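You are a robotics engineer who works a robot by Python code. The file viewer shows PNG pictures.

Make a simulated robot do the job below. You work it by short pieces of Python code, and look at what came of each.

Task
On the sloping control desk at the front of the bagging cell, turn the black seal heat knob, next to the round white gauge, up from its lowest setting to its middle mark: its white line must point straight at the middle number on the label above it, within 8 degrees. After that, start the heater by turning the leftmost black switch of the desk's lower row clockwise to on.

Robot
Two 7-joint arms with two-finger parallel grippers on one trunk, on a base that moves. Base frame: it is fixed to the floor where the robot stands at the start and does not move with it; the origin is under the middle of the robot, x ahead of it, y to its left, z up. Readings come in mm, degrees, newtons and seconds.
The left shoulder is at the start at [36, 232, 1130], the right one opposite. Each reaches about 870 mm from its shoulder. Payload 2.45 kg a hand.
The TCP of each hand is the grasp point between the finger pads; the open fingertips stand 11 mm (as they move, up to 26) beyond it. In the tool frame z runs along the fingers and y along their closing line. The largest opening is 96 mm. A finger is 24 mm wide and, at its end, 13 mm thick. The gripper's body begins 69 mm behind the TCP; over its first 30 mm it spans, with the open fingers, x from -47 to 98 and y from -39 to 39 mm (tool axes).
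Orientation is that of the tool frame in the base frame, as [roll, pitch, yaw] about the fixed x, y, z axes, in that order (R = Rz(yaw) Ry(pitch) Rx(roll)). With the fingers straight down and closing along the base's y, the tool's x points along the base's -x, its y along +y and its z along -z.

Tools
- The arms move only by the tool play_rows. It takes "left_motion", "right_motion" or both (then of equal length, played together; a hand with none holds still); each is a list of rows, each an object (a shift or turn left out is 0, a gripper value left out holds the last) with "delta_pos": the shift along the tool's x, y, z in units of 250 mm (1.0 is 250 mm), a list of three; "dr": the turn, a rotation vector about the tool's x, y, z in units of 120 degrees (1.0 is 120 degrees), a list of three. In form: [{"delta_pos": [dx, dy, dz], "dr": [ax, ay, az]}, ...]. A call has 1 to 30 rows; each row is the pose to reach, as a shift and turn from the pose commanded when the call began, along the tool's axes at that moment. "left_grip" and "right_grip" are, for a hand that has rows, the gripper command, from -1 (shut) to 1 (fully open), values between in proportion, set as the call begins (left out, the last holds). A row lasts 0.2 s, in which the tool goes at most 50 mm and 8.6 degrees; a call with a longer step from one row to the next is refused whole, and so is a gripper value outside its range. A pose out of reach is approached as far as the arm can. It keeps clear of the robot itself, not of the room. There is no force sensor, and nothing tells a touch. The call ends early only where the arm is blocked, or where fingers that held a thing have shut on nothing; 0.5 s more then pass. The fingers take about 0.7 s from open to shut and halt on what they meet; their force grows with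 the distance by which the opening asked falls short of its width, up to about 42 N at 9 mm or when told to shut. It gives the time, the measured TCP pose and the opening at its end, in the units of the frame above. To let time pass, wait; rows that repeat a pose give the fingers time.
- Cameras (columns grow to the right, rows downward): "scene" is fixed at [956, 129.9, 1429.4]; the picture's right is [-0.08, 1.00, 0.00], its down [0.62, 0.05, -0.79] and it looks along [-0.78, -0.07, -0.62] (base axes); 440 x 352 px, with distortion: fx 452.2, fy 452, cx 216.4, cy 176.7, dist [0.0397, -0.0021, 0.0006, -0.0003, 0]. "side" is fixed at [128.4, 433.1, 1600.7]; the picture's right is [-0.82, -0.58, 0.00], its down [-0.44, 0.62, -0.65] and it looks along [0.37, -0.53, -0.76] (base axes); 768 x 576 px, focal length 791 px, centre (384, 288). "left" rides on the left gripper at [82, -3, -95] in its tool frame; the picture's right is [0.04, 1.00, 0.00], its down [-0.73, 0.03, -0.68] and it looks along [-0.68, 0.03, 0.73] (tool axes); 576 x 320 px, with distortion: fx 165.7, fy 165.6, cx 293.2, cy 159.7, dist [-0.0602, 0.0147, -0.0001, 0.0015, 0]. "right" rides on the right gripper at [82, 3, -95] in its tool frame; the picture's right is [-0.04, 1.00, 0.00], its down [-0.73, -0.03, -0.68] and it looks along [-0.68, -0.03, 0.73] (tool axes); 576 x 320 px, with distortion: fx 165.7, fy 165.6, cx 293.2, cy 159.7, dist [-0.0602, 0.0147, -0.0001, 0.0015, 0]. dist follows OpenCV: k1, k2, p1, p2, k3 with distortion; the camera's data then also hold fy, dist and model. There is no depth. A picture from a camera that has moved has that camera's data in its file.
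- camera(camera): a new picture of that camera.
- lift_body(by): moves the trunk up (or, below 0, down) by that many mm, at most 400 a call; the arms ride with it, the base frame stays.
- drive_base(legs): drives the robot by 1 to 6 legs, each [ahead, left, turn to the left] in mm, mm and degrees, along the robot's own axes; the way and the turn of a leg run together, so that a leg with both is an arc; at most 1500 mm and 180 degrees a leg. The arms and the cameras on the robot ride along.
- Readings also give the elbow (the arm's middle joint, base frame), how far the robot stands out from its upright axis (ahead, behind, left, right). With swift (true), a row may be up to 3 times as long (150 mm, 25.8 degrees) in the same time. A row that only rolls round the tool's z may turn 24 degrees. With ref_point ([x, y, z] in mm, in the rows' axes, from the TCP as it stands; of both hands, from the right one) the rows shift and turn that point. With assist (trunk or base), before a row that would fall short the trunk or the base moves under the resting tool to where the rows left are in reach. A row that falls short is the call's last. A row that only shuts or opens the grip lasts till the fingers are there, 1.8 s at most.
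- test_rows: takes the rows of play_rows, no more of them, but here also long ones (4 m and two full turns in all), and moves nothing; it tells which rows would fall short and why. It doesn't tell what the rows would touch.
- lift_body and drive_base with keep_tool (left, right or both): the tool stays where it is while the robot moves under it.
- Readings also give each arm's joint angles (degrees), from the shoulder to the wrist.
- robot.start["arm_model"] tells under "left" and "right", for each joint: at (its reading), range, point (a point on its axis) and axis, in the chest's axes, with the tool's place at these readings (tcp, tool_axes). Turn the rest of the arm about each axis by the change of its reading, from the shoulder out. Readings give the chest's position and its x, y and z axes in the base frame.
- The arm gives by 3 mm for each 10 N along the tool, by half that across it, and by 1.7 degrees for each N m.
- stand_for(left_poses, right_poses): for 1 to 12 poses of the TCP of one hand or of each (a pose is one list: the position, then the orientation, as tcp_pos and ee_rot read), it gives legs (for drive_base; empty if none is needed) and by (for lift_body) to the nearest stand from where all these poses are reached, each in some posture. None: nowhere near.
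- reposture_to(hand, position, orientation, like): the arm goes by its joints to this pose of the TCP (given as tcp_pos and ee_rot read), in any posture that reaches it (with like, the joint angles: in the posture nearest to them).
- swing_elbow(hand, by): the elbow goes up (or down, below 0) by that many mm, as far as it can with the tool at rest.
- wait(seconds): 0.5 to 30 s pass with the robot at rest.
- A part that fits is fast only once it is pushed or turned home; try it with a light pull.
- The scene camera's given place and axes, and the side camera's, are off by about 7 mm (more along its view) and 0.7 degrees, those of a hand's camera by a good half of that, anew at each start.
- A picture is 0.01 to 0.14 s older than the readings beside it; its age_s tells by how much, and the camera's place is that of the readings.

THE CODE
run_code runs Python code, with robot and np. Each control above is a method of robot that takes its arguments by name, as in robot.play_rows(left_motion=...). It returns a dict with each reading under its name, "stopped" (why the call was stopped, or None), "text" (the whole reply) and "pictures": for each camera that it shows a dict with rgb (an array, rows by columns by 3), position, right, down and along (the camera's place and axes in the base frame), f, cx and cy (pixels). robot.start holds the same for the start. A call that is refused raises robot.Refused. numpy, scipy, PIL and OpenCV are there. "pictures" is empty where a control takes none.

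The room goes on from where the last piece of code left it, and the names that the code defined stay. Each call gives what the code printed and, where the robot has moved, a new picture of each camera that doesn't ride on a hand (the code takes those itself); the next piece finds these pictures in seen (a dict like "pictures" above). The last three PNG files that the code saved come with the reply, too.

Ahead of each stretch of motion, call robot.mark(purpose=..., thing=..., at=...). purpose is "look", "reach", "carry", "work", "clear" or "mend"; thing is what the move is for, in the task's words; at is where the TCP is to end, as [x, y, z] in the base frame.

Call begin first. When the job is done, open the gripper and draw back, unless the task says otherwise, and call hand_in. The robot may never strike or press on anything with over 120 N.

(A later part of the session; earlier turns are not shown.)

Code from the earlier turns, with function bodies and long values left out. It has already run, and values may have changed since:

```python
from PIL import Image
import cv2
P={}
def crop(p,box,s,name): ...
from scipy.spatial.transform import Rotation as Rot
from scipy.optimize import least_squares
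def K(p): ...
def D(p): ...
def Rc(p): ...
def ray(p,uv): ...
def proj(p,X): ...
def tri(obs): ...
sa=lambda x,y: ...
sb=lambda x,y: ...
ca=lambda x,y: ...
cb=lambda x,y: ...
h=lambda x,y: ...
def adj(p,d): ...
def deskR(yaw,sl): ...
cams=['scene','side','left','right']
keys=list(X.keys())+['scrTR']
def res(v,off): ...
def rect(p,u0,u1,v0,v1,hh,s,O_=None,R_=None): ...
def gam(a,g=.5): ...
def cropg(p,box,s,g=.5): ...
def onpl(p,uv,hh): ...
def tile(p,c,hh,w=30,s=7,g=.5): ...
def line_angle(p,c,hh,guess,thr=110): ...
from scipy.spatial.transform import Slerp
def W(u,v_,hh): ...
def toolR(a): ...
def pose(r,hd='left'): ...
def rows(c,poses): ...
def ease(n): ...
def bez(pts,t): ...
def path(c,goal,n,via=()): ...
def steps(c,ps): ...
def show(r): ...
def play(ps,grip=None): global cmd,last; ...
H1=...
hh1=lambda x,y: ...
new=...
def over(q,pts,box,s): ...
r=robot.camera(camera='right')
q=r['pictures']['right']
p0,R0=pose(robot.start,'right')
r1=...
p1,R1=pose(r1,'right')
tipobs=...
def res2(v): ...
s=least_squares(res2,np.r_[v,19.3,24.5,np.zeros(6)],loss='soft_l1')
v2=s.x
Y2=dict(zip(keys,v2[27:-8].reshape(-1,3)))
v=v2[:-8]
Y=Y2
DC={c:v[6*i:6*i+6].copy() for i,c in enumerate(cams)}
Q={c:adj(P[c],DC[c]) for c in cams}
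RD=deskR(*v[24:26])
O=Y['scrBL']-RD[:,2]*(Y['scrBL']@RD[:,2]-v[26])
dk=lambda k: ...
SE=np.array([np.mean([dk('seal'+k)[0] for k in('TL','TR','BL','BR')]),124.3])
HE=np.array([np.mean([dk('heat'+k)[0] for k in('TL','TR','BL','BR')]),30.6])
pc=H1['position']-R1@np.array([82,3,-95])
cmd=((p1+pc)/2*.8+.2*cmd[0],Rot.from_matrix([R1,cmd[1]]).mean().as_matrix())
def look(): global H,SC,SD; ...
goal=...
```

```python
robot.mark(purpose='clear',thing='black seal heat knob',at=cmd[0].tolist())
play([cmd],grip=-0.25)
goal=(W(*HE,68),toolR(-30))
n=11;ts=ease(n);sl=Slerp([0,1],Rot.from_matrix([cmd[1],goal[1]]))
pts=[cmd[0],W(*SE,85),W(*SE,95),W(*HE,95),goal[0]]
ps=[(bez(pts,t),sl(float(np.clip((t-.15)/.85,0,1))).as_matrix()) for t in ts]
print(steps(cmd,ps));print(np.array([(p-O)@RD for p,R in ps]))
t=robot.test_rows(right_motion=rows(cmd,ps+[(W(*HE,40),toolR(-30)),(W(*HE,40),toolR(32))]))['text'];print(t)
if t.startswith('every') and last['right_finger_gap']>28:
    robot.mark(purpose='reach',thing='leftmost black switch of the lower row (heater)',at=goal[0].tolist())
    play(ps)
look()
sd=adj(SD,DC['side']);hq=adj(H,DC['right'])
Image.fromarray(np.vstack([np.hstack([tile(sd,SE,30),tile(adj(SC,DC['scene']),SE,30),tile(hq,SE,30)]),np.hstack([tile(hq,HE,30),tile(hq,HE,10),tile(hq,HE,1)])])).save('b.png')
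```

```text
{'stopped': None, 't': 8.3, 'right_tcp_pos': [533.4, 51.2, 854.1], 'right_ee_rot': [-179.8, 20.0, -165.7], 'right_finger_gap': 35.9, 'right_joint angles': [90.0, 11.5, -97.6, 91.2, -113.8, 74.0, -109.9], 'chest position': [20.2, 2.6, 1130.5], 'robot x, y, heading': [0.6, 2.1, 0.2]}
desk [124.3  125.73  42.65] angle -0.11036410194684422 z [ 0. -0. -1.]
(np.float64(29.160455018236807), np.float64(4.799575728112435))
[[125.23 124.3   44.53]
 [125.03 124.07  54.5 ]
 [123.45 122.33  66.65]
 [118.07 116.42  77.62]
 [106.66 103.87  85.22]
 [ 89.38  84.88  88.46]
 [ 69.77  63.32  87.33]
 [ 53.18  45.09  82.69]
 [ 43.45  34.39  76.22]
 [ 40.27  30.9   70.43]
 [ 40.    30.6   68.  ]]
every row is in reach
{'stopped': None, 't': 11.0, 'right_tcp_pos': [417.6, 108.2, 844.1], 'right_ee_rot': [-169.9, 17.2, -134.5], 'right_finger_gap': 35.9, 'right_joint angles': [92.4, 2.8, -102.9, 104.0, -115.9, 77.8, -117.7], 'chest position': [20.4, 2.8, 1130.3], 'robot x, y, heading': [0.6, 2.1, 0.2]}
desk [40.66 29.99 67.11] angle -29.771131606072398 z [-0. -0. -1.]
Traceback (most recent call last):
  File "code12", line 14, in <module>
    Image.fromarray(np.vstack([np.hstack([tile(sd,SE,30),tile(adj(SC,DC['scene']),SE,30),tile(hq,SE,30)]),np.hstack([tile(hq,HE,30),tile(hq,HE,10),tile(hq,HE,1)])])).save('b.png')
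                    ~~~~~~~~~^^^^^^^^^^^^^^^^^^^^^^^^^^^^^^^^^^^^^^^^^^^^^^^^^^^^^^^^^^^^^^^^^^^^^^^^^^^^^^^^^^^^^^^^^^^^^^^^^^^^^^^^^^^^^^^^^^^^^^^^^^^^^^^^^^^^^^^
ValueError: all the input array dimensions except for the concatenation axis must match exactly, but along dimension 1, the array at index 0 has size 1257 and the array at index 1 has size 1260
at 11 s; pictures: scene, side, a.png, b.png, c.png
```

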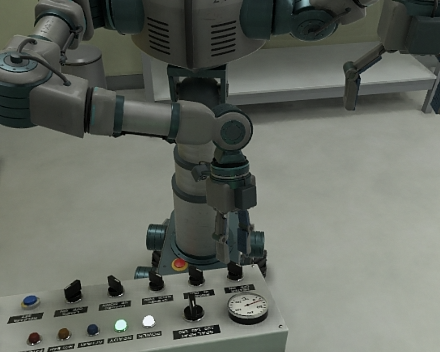

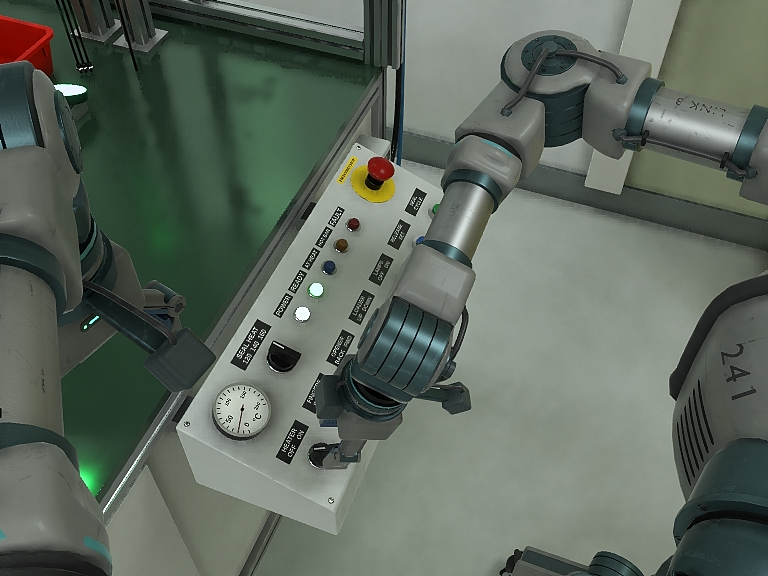

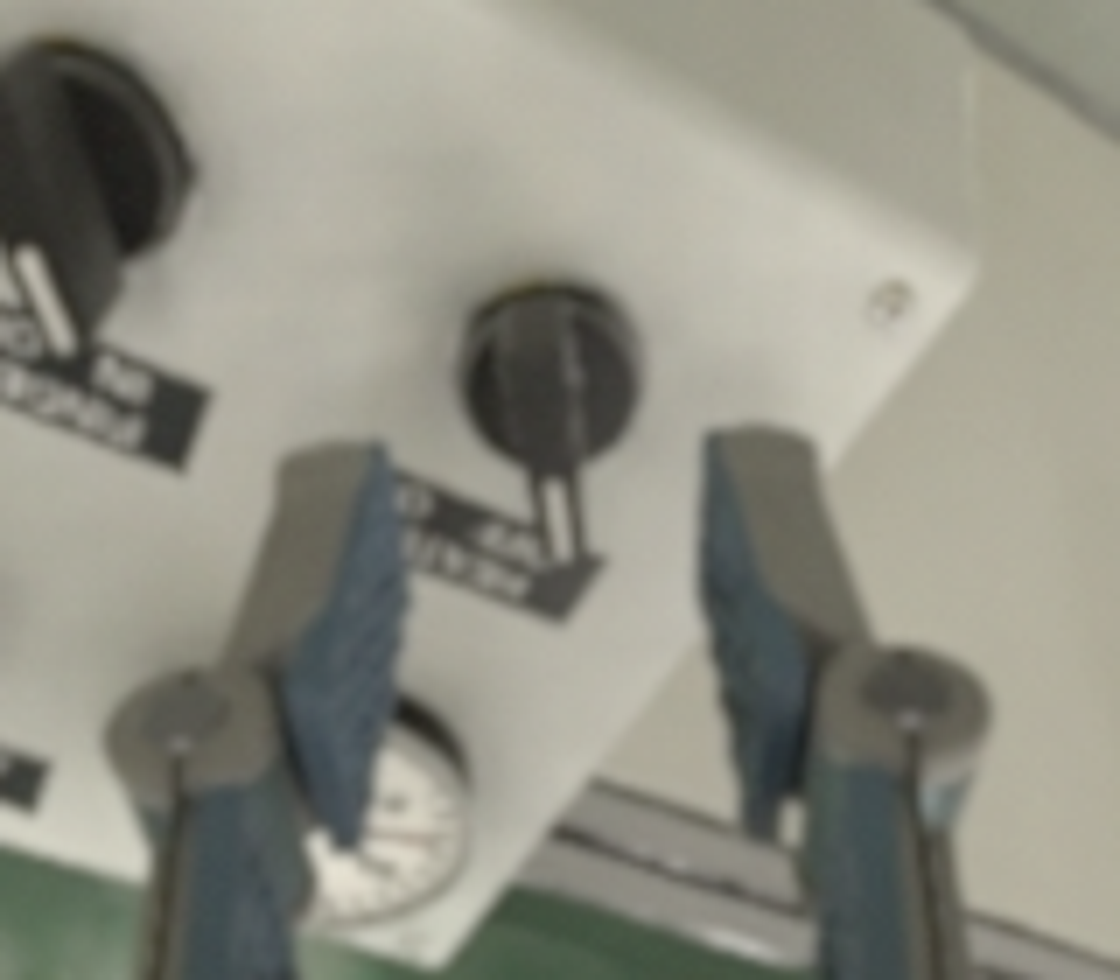

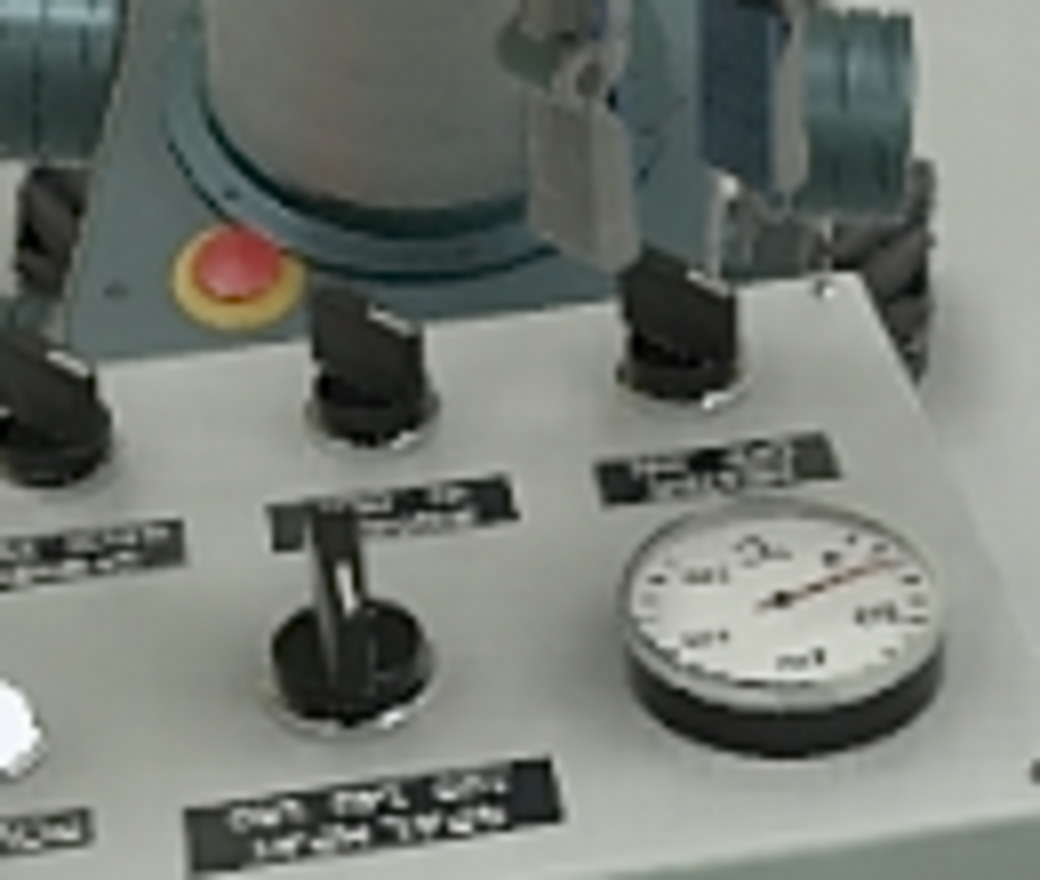

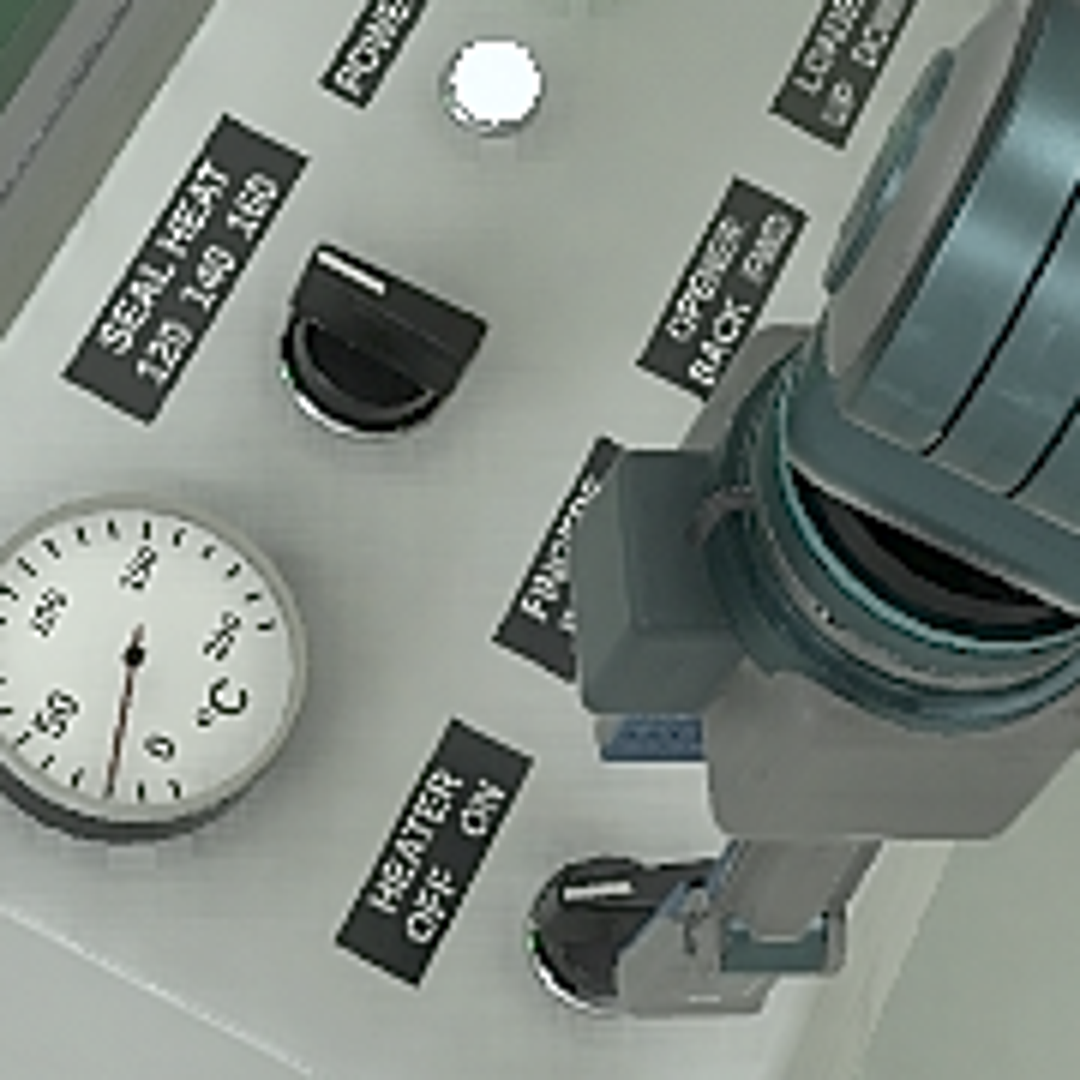

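```python
T=lambda *a:tile(*a)[:419,:419]
Image.fromarray(np.vstack([np.hstack([T(sd,SE,30),T(adj(SC,DC['scene']),SE,30),T(Q['side'],(321,30.6),29.5)]),np.hstack([T(hq,HE,29.5),T(hq,HE,10),T(hq,HE,1)])])).save('b.png')
a=onpl(sd,(220+320/6,300+256/6),30);b=onpl(sd,(220+383/6,300+289/6),30);print(a,b,np.degrees(np.arctan2(*(a-b)[:2])))
print(line_angle(sd,SE,30,0))
a=onpl(hq,(213+564/7,60+560/7),29.5);b=onpl(hq,(213+552/7,60+478/7),29.5);print(a,b,np.degrees(np.arctan2(*(a-b)[:2])))
for k,uv in dict(scrBL=(890,300),heatBL=(609,560),heatTL=(564,626)).items(): print(k,onpl(hq,(213+uv[0]/7,60+uv[1]/7),dk(k)[2])-dk(k))
```

```text
[124.3  141.61  30.  ] [124.49 127.83  30.  ] -0.7878183631385437
(np.float64(4.283277101397776), array([-0.7 , 10.67]))
[30.44 45.25 29.5 ] [38.19 33.89 29.5 ] -34.30366550546683
scrBL [-0.37 -0.4  -0.  ]
heatBL [-0.83  1.82 -0.  ]
heatTL [-0.61  0.99 -0.  ]
at 11 s; pictures: b.png
```

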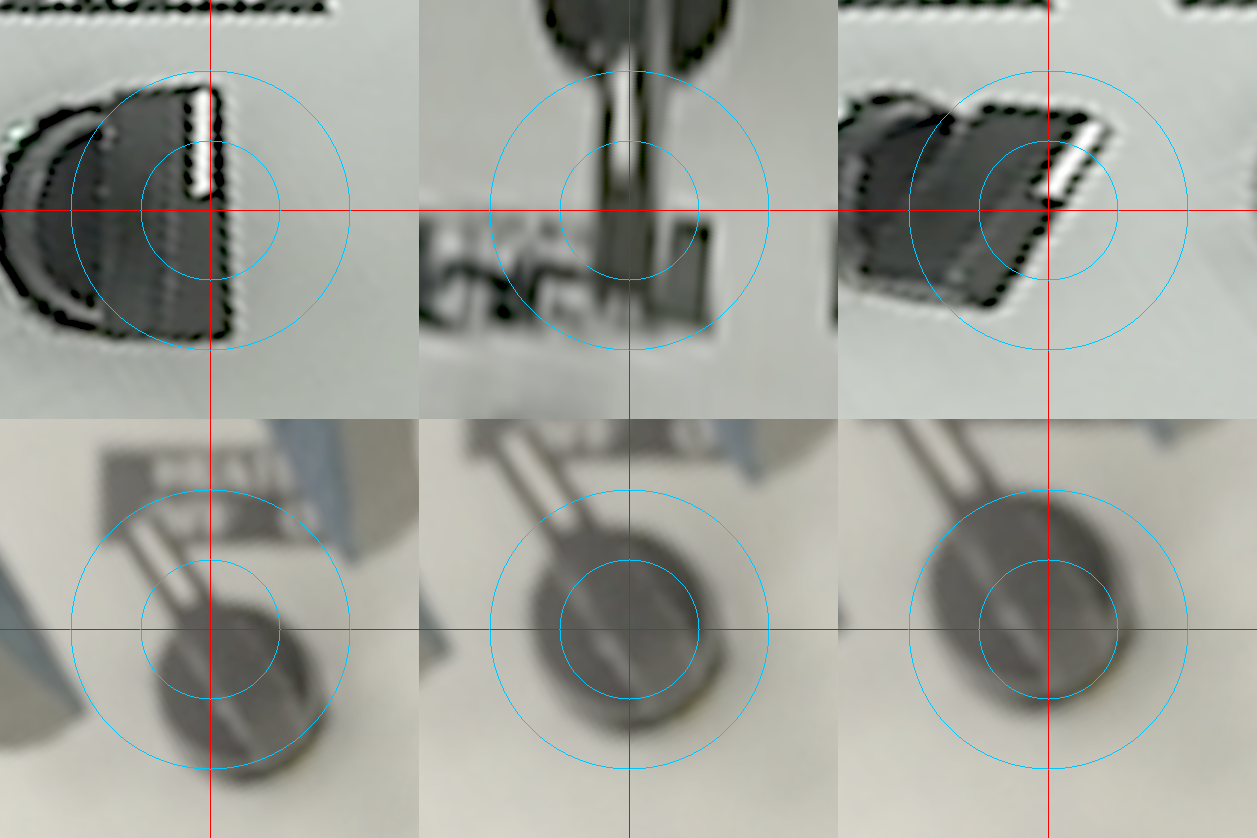

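```python
HE2=np.array([39.5,30.8])
goal=(W(*HE2,40),toolR(-33))
robot.mark(purpose='reach',thing='leftmost black switch of the lower row (heater)',at=goal[0].tolist())
play(path(cmd,goal,4))
robot.mark(purpose='work',thing='leftmost black switch of the lower row (heater)',at=goal[0].tolist())
if last['stopped'] is None:
    play([cmd],grip=-1)
    if 4<last['right_finger_gap']<15:
        play(path(cmd,(cmd[0],toolR(33)),10))
look()
```

```text
{'stopped': None, 't': 12.3, 'right_tcp_pos': [426.9, 112.7, 817.9], 'right_ee_rot': [-169.0, 16.8, -131.2], 'right_finger_gap': 35.9, 'right_joint angles': [90.5, 2.0, -105.4, 100.7, -117.8, 74.8, -121.7], 'chest position': [20.5, 2.8, 1130.4], 'robot x, y, heading': [0.6, 2.1, 0.2]}
desk [38.58 30.47 39.03] angle -32.94596252471473 z [-0. -0. -1.]
{'stopped': None, 't': 13.0, 'right_tcp_pos': [427.1, 113.0, 818.2], 'right_ee_rot': [-169.0, 16.5, -131.1], 'right_finger_gap': 8.9, 'right_joint angles': [90.6, 1.8, -105.3, 100.5, -117.6, 75.0, -121.8], 'chest position': [20.6, 2.6, 1130.3], 'robot x, y, heading': [0.6, 2.1, 0.2]}
desk [38.34 30.83 39.22] angle -33.098667003261745 z [-0.   -0.01 -1.  ]
{'stopped': None, 't': 15.3, 'right_tcp_pos': [426.6, 112.6, 818.8], 'right_ee_rot': [168.5, 16.8, 159.3], 'right_finger_gap': 8.9, 'right_joint angles': [80.9, 3.7, -96.0, 100.8, -125.2, 84.1, -60.7], 'chest position': [19.9, 4.0, 1130.5], 'robot x, y, heading': [0.6, 2.2, 0.2]}
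desk [38.6  30.49 39.98] angle 33.19481918421501 z [-0.  0. -1.]
at 15 s; pictures: scene, side, a.png, b.png, c.png
```

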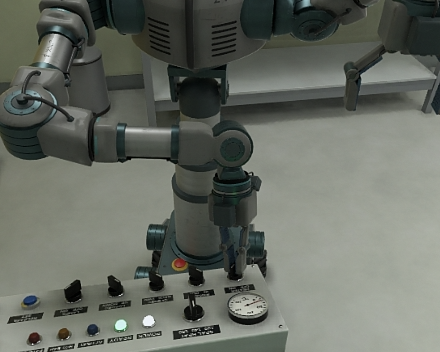

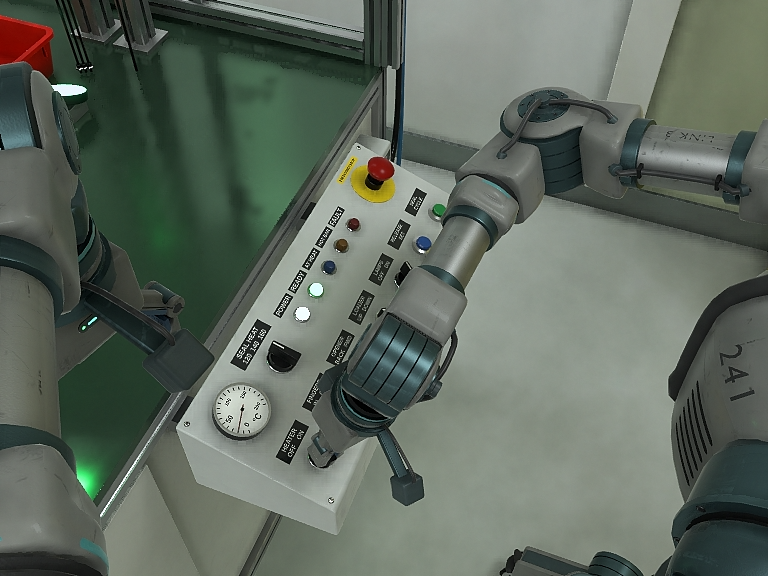

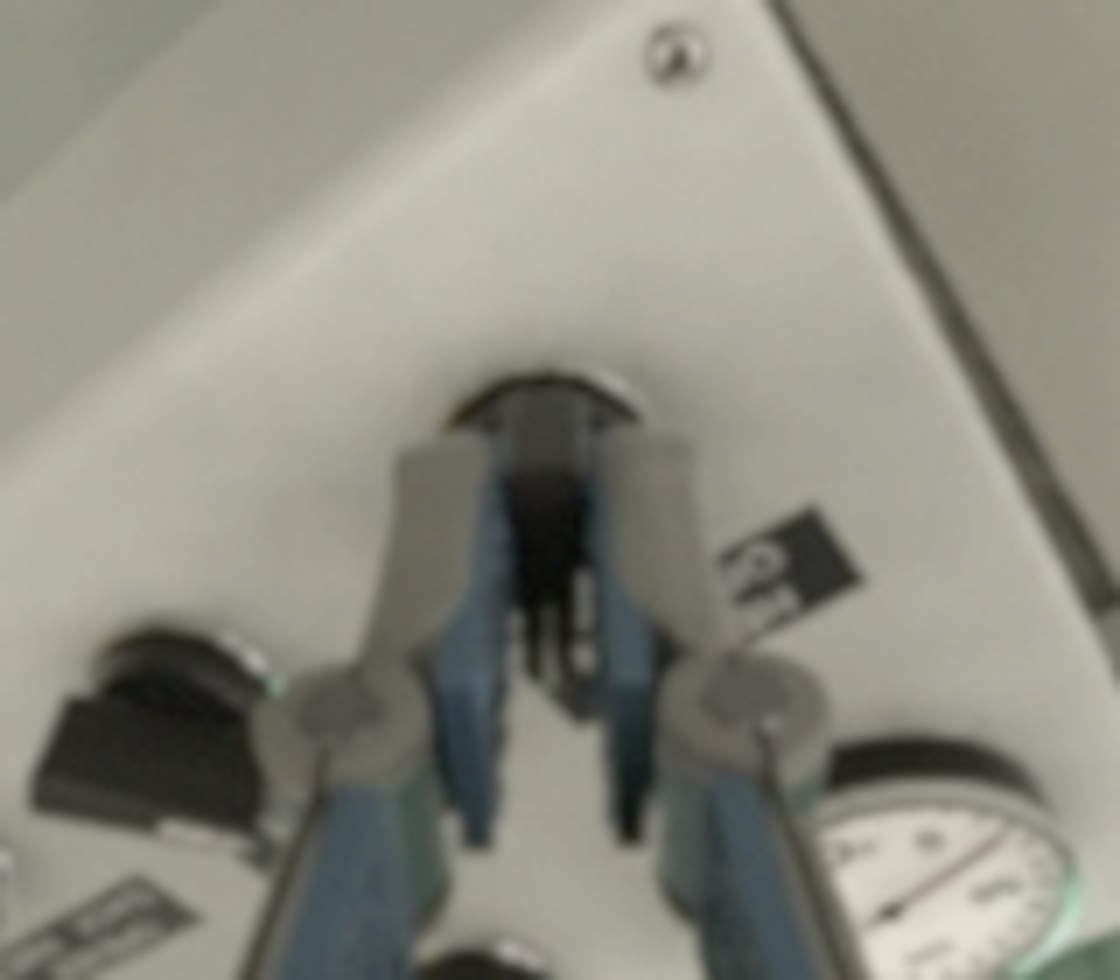

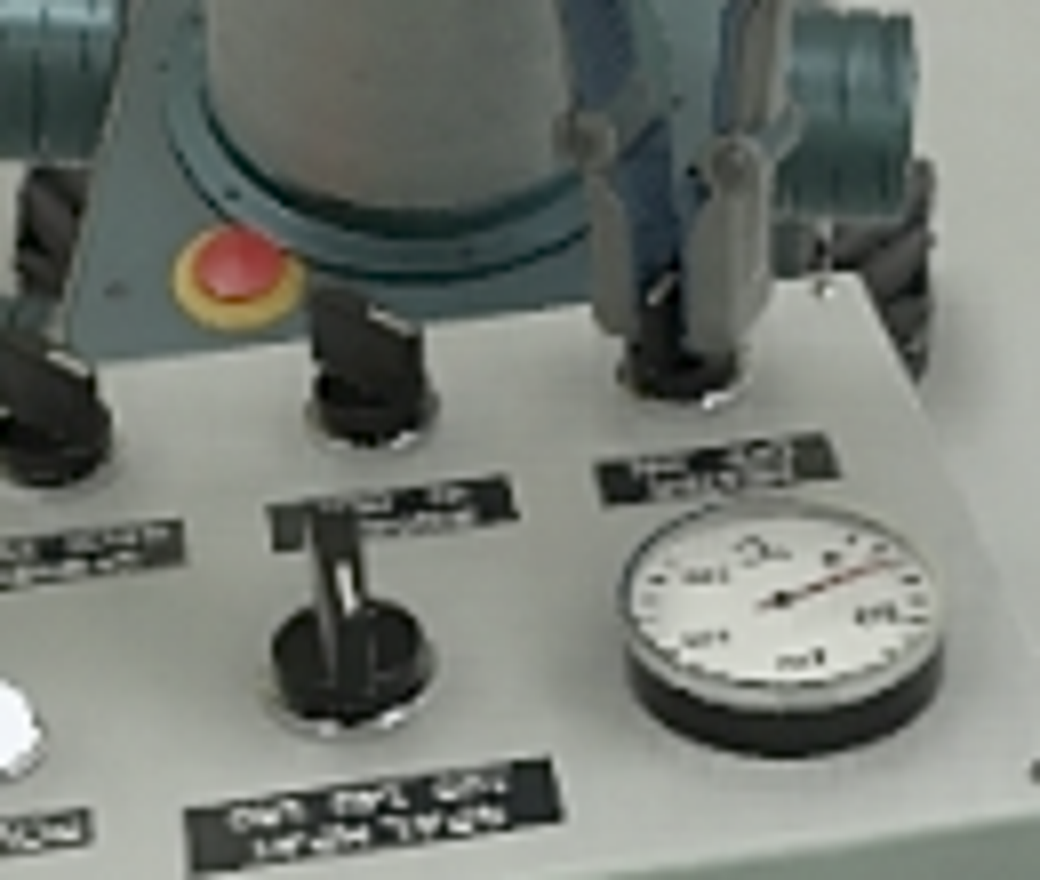

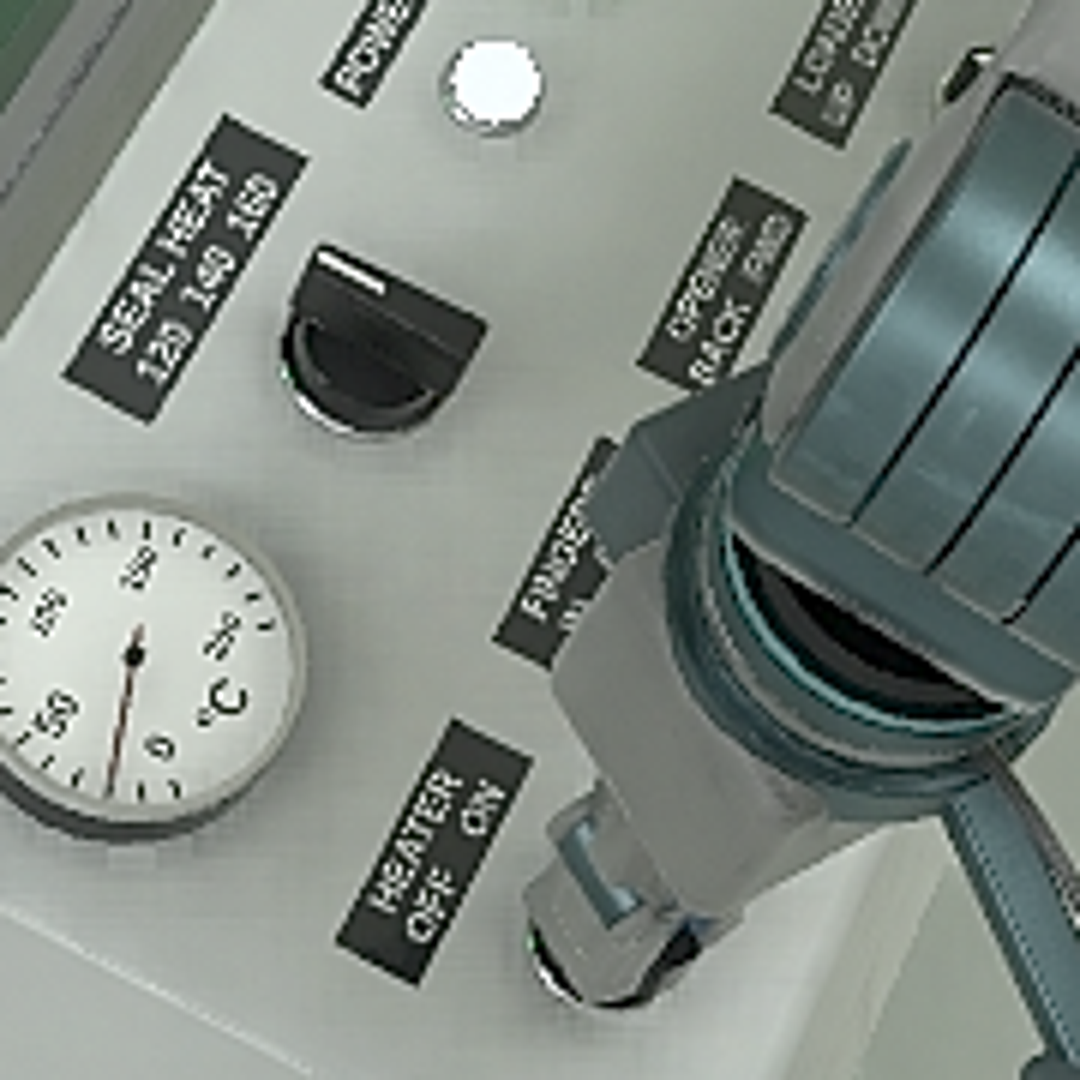

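```python
hq=adj(H,DC['right']);sc=adj(SC,DC['scene'])
Image.fromarray(np.vstack([np.hstack([T(hq,HE2,29.5),T(sc,HE,29.5),T(sc,(321,30.6),29.5)]),np.hstack([T(Q['side'],(321,30.6),29.5),T(Q['side'],(110.3,30.6),29.5),T(Q['side'],HE,29.5)])])).save('b.png')
def la2(p,c,hh,guess):
    s=7;w=25;im=rect(p,c[0]-w,c[0]+w,c[1]-w,c[1]+w,hh,s).astype(np.float32).mean(2)
    best=[]
    for a in np.arange(guess-15,guess+15,.5):
        for o in np.arange(-2,2.01,.1):
            t=np.linspace(4,14,30);ar=np.radians(a);U=t*np.sin(ar)+o*np.cos(ar);V=t*np.cos(ar)-o*np.sin(ar)
            best.append((cv2.remap(im,((U+w)*s-.5).astype(np.float32)[None],((w-V)*s-.5).astype(np.float32)[None],cv2.INTER_LINEAR).mean(),a,o))
    return np.array(max(best))
print('heater now',la2(hq,HE2,29.5,33),'lamps',la2(Q['side'],(321,30.6),29.5,33),'off',[la2(Q['side'],(40+70.3*i,30.6),29.5,-33) for i in range(4)])
```

```text
heater now [63.8 35.   2. ] lamps [246.36  34.5   -1.2 ] off [array([251.08, -34.  ,  -0.5 ]), array([231.33, -36.  ,  -0.3 ]), array([226.32, -33.5 ,  -0.8 ]), array([254.73, -34.  ,  -1.1 ])]
at 15 s; pictures: b.png
```

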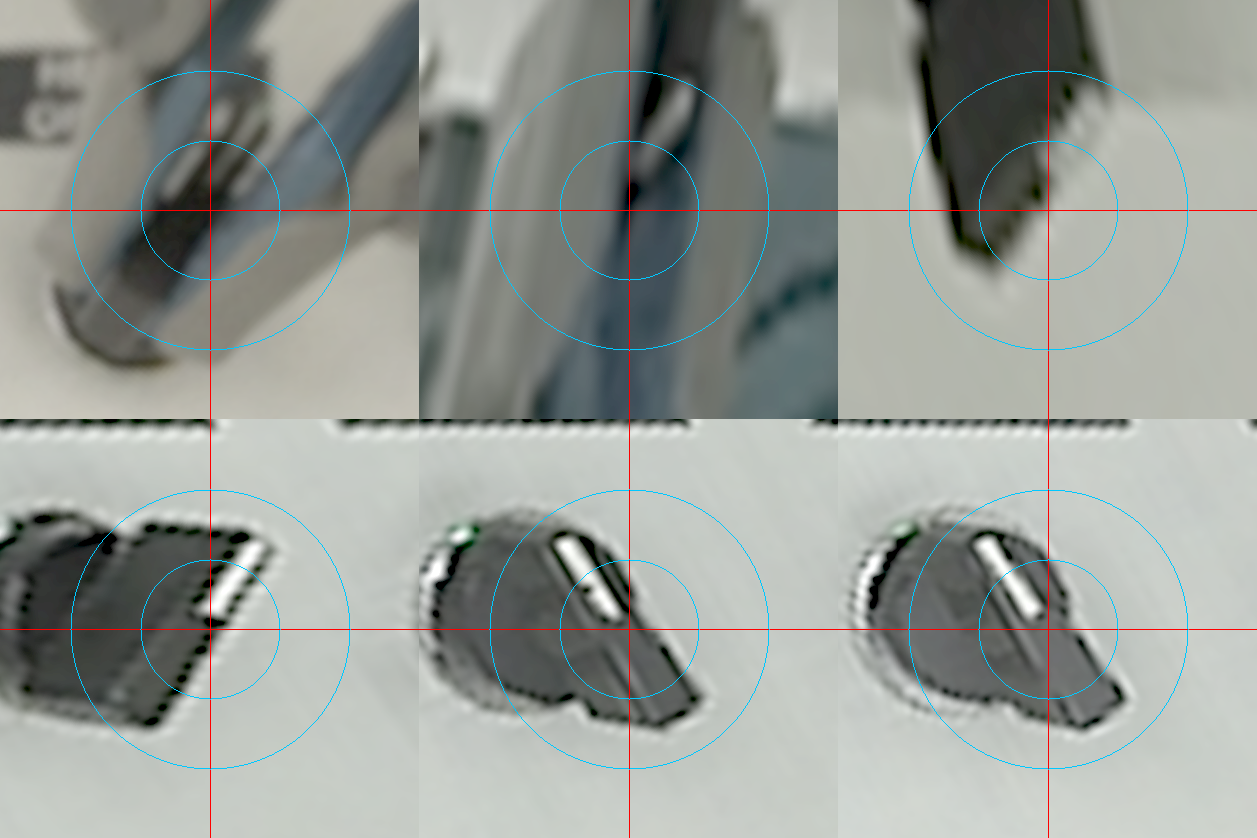

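```python
goal=(W(60,30,190),toolR(33))
ps=path(cmd,goal,7,via=[W(*HE2,120)])
t=robot.test_rows(right_motion=rows(cmd,ps))['text'];print(t,steps(cmd,ps))
if t.startswith('every'):
    robot.mark(purpose='clear',thing='leftmost black switch of the lower row (heater)',at=goal[0].tolist())
    play([cmd],grip=-0.25)
    play(ps,grip=1)
look()
sd=adj(SD,DC['side']);hq=adj(H,DC['right'])
print('seal',la2(sd,SE,30,0),'heater',la2(sd,HE,29.5,33),la2(hq,HE,29.5,33))
crop(H,(0,0,576,320),2,'a.png');crop(SC,(0,242,300,352),4,'b.png')
```

```text
every row is in reach (np.float64(32.22140535842767), np.float64(4.086292052257642e-15))
{'stopped': None, 't': 16.0, 'right_tcp_pos': [426.5, 111.7, 819.7], 'right_ee_rot': [168.5, 16.6, 159.7], 'right_finger_gap': 35.8, 'right_joint angles': [80.9, 3.9, -96.0, 101.0, -125.0, 84.0, -61.1], 'chest position': [21.7, 2.4, 1129.1], 'robot x, y, heading': [0.6, 2.0, 0.2]}
desk [39.45 30.5  40.94] angle 32.858297179065254 z [-0.01 -0.   -1.  ]
{'stopped': None, 't': 17.7, 'right_tcp_pos': [380.8, 77.5, 958.6], 'right_ee_rot': [168.5, 16.6, 159.8], 'right_finger_gap': 95.8, 'right_joint angles': [91.1, 8.0, -82.7, 116.9, -110.4, 98.4, -55.6], 'chest position': [20.5, 1.7, 1130.0], 'robot x, y, heading': [0.6, 2.1, 0.2]}
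desk [ 61.41  28.86 189.48] angle 32.764297743638494 z [-0.01 -0.   -1.  ]
seal [228.44   0.5   -1.1 ] heater [242.35  35.5   -0.7 ] [124.97  32.5   -1.8 ]
at 18 s; pictures: scene, side, c.png, a.png, b.png
```

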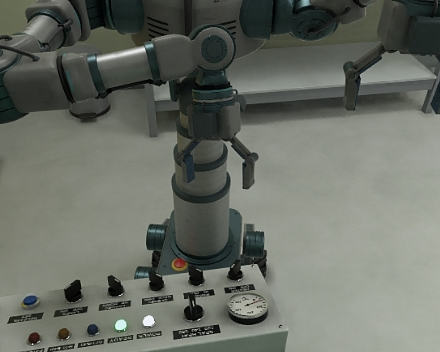

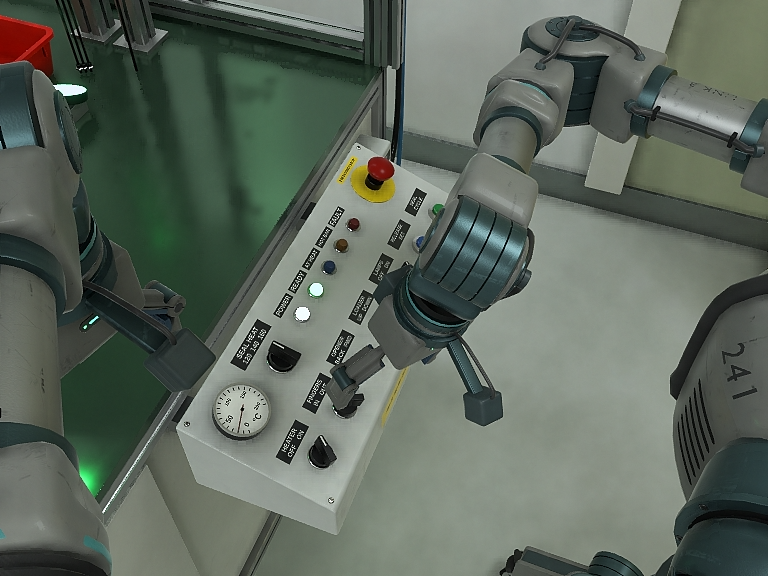

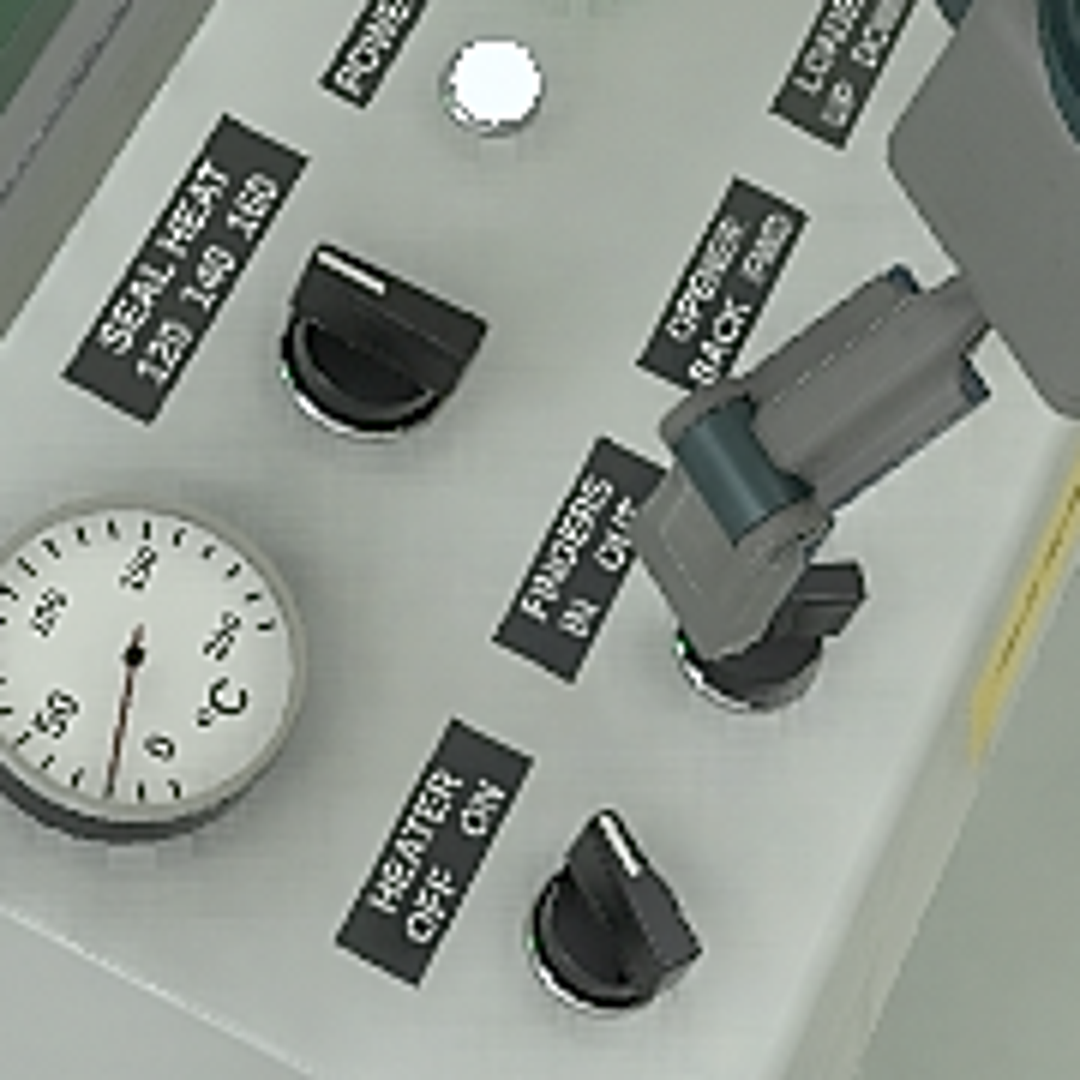

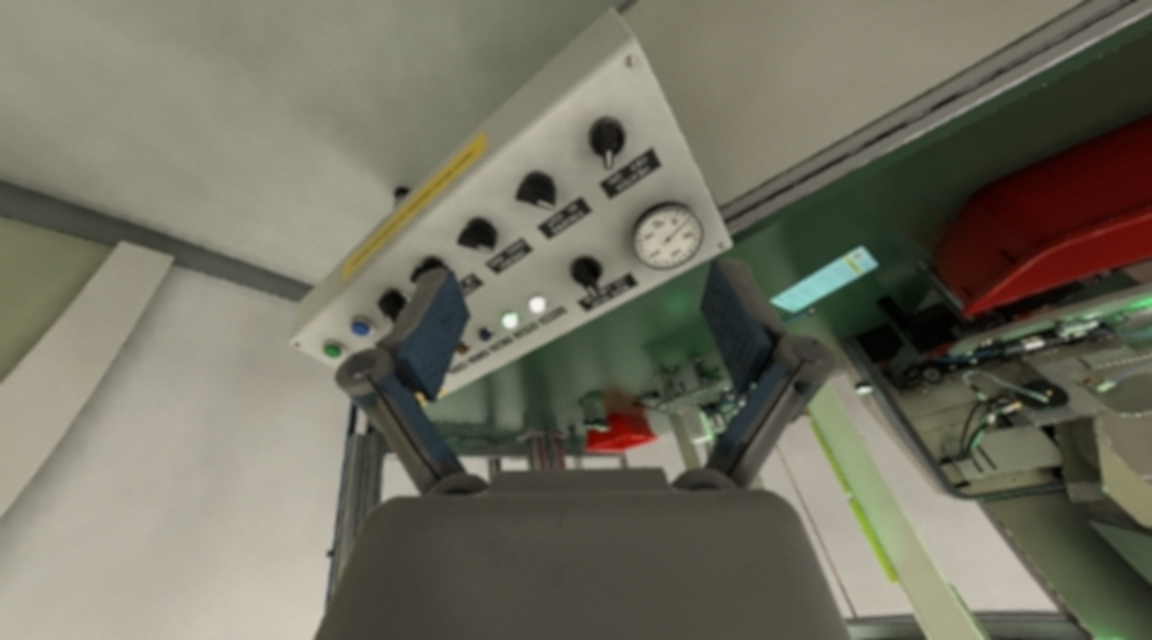

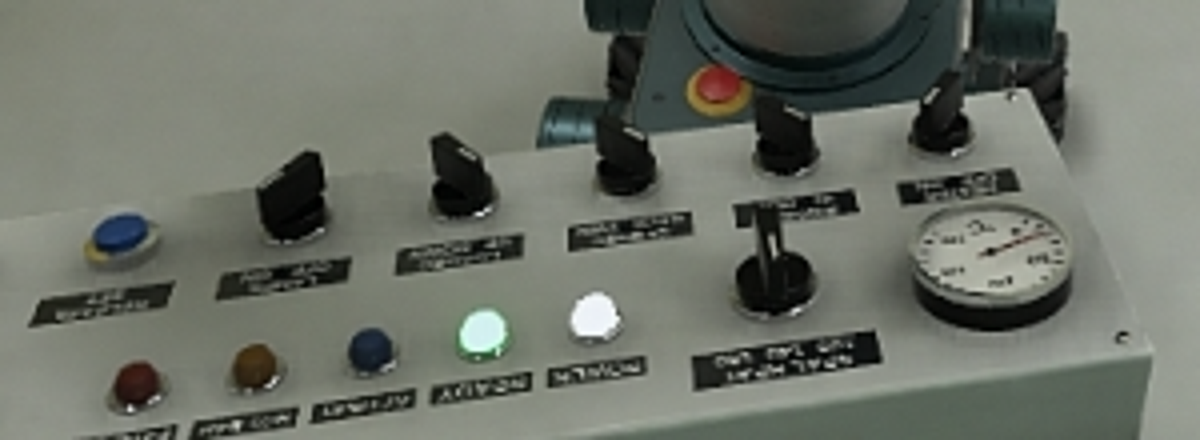

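```python
robot.wait(seconds=3)
SD=robot.camera(camera='side')['pictures']['side'];sd=adj(SD,DC['side'])
print('seal',la2(sd,SE,30,0),'heater',la2(sd,HE,29.5,33))
crop(SD,(170,190,420,490),4,'a.png')
```

```text
seal [227.37   0.5   -1.1 ] heater [242.15  35.5   -0.7 ]
at 21 s; pictures: scene, side, a.png
```

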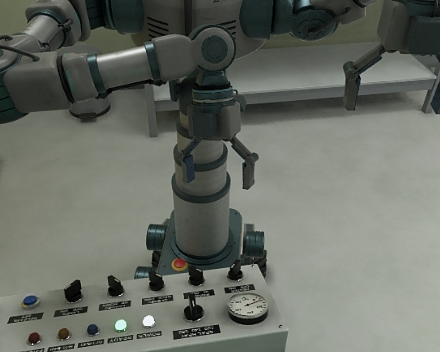

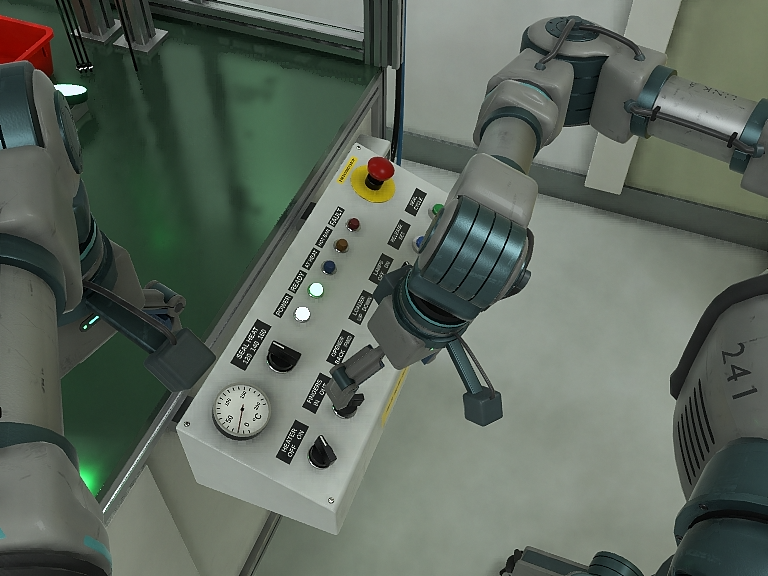

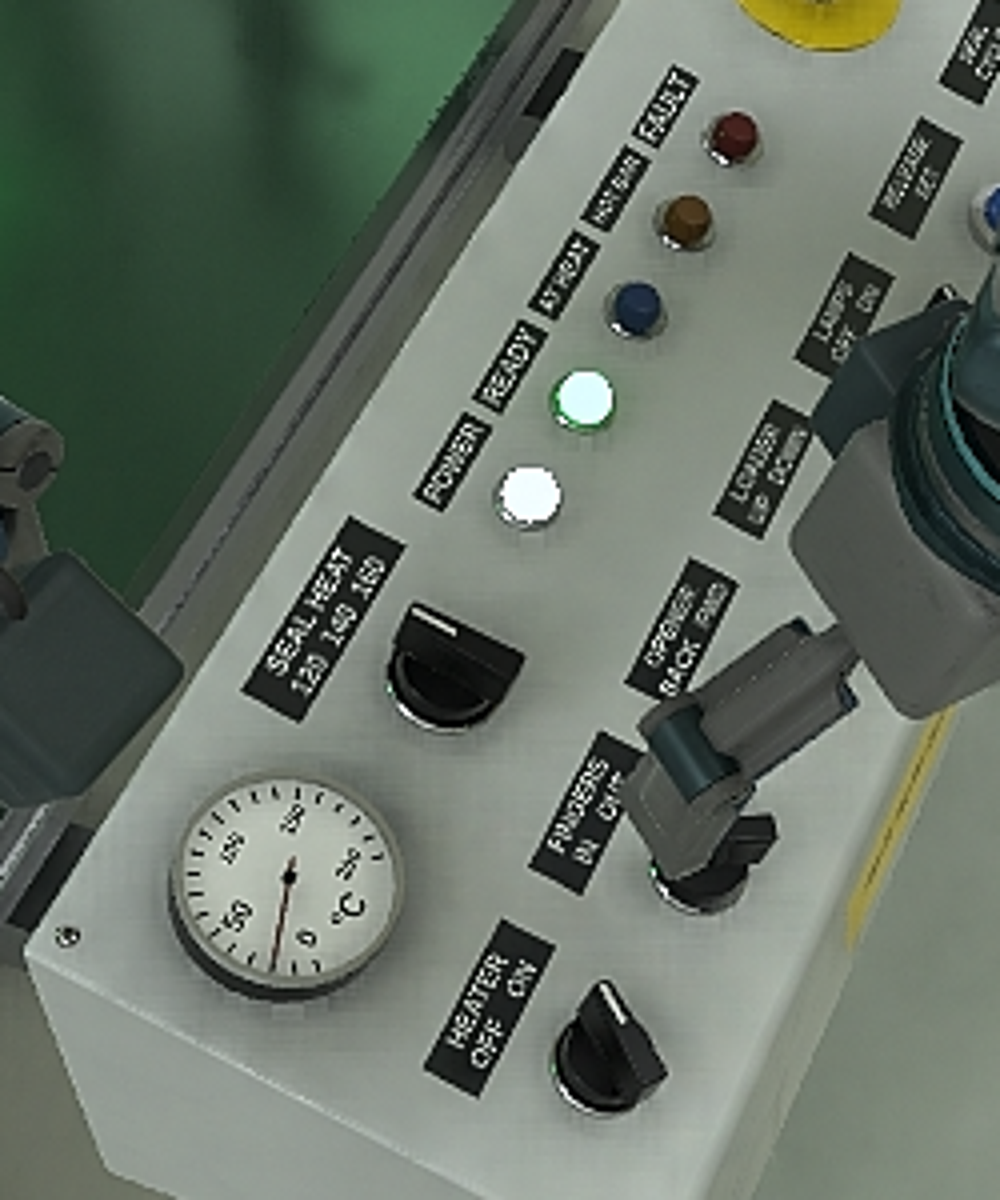

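Request:
hand_in()

```text
Handed in.
```

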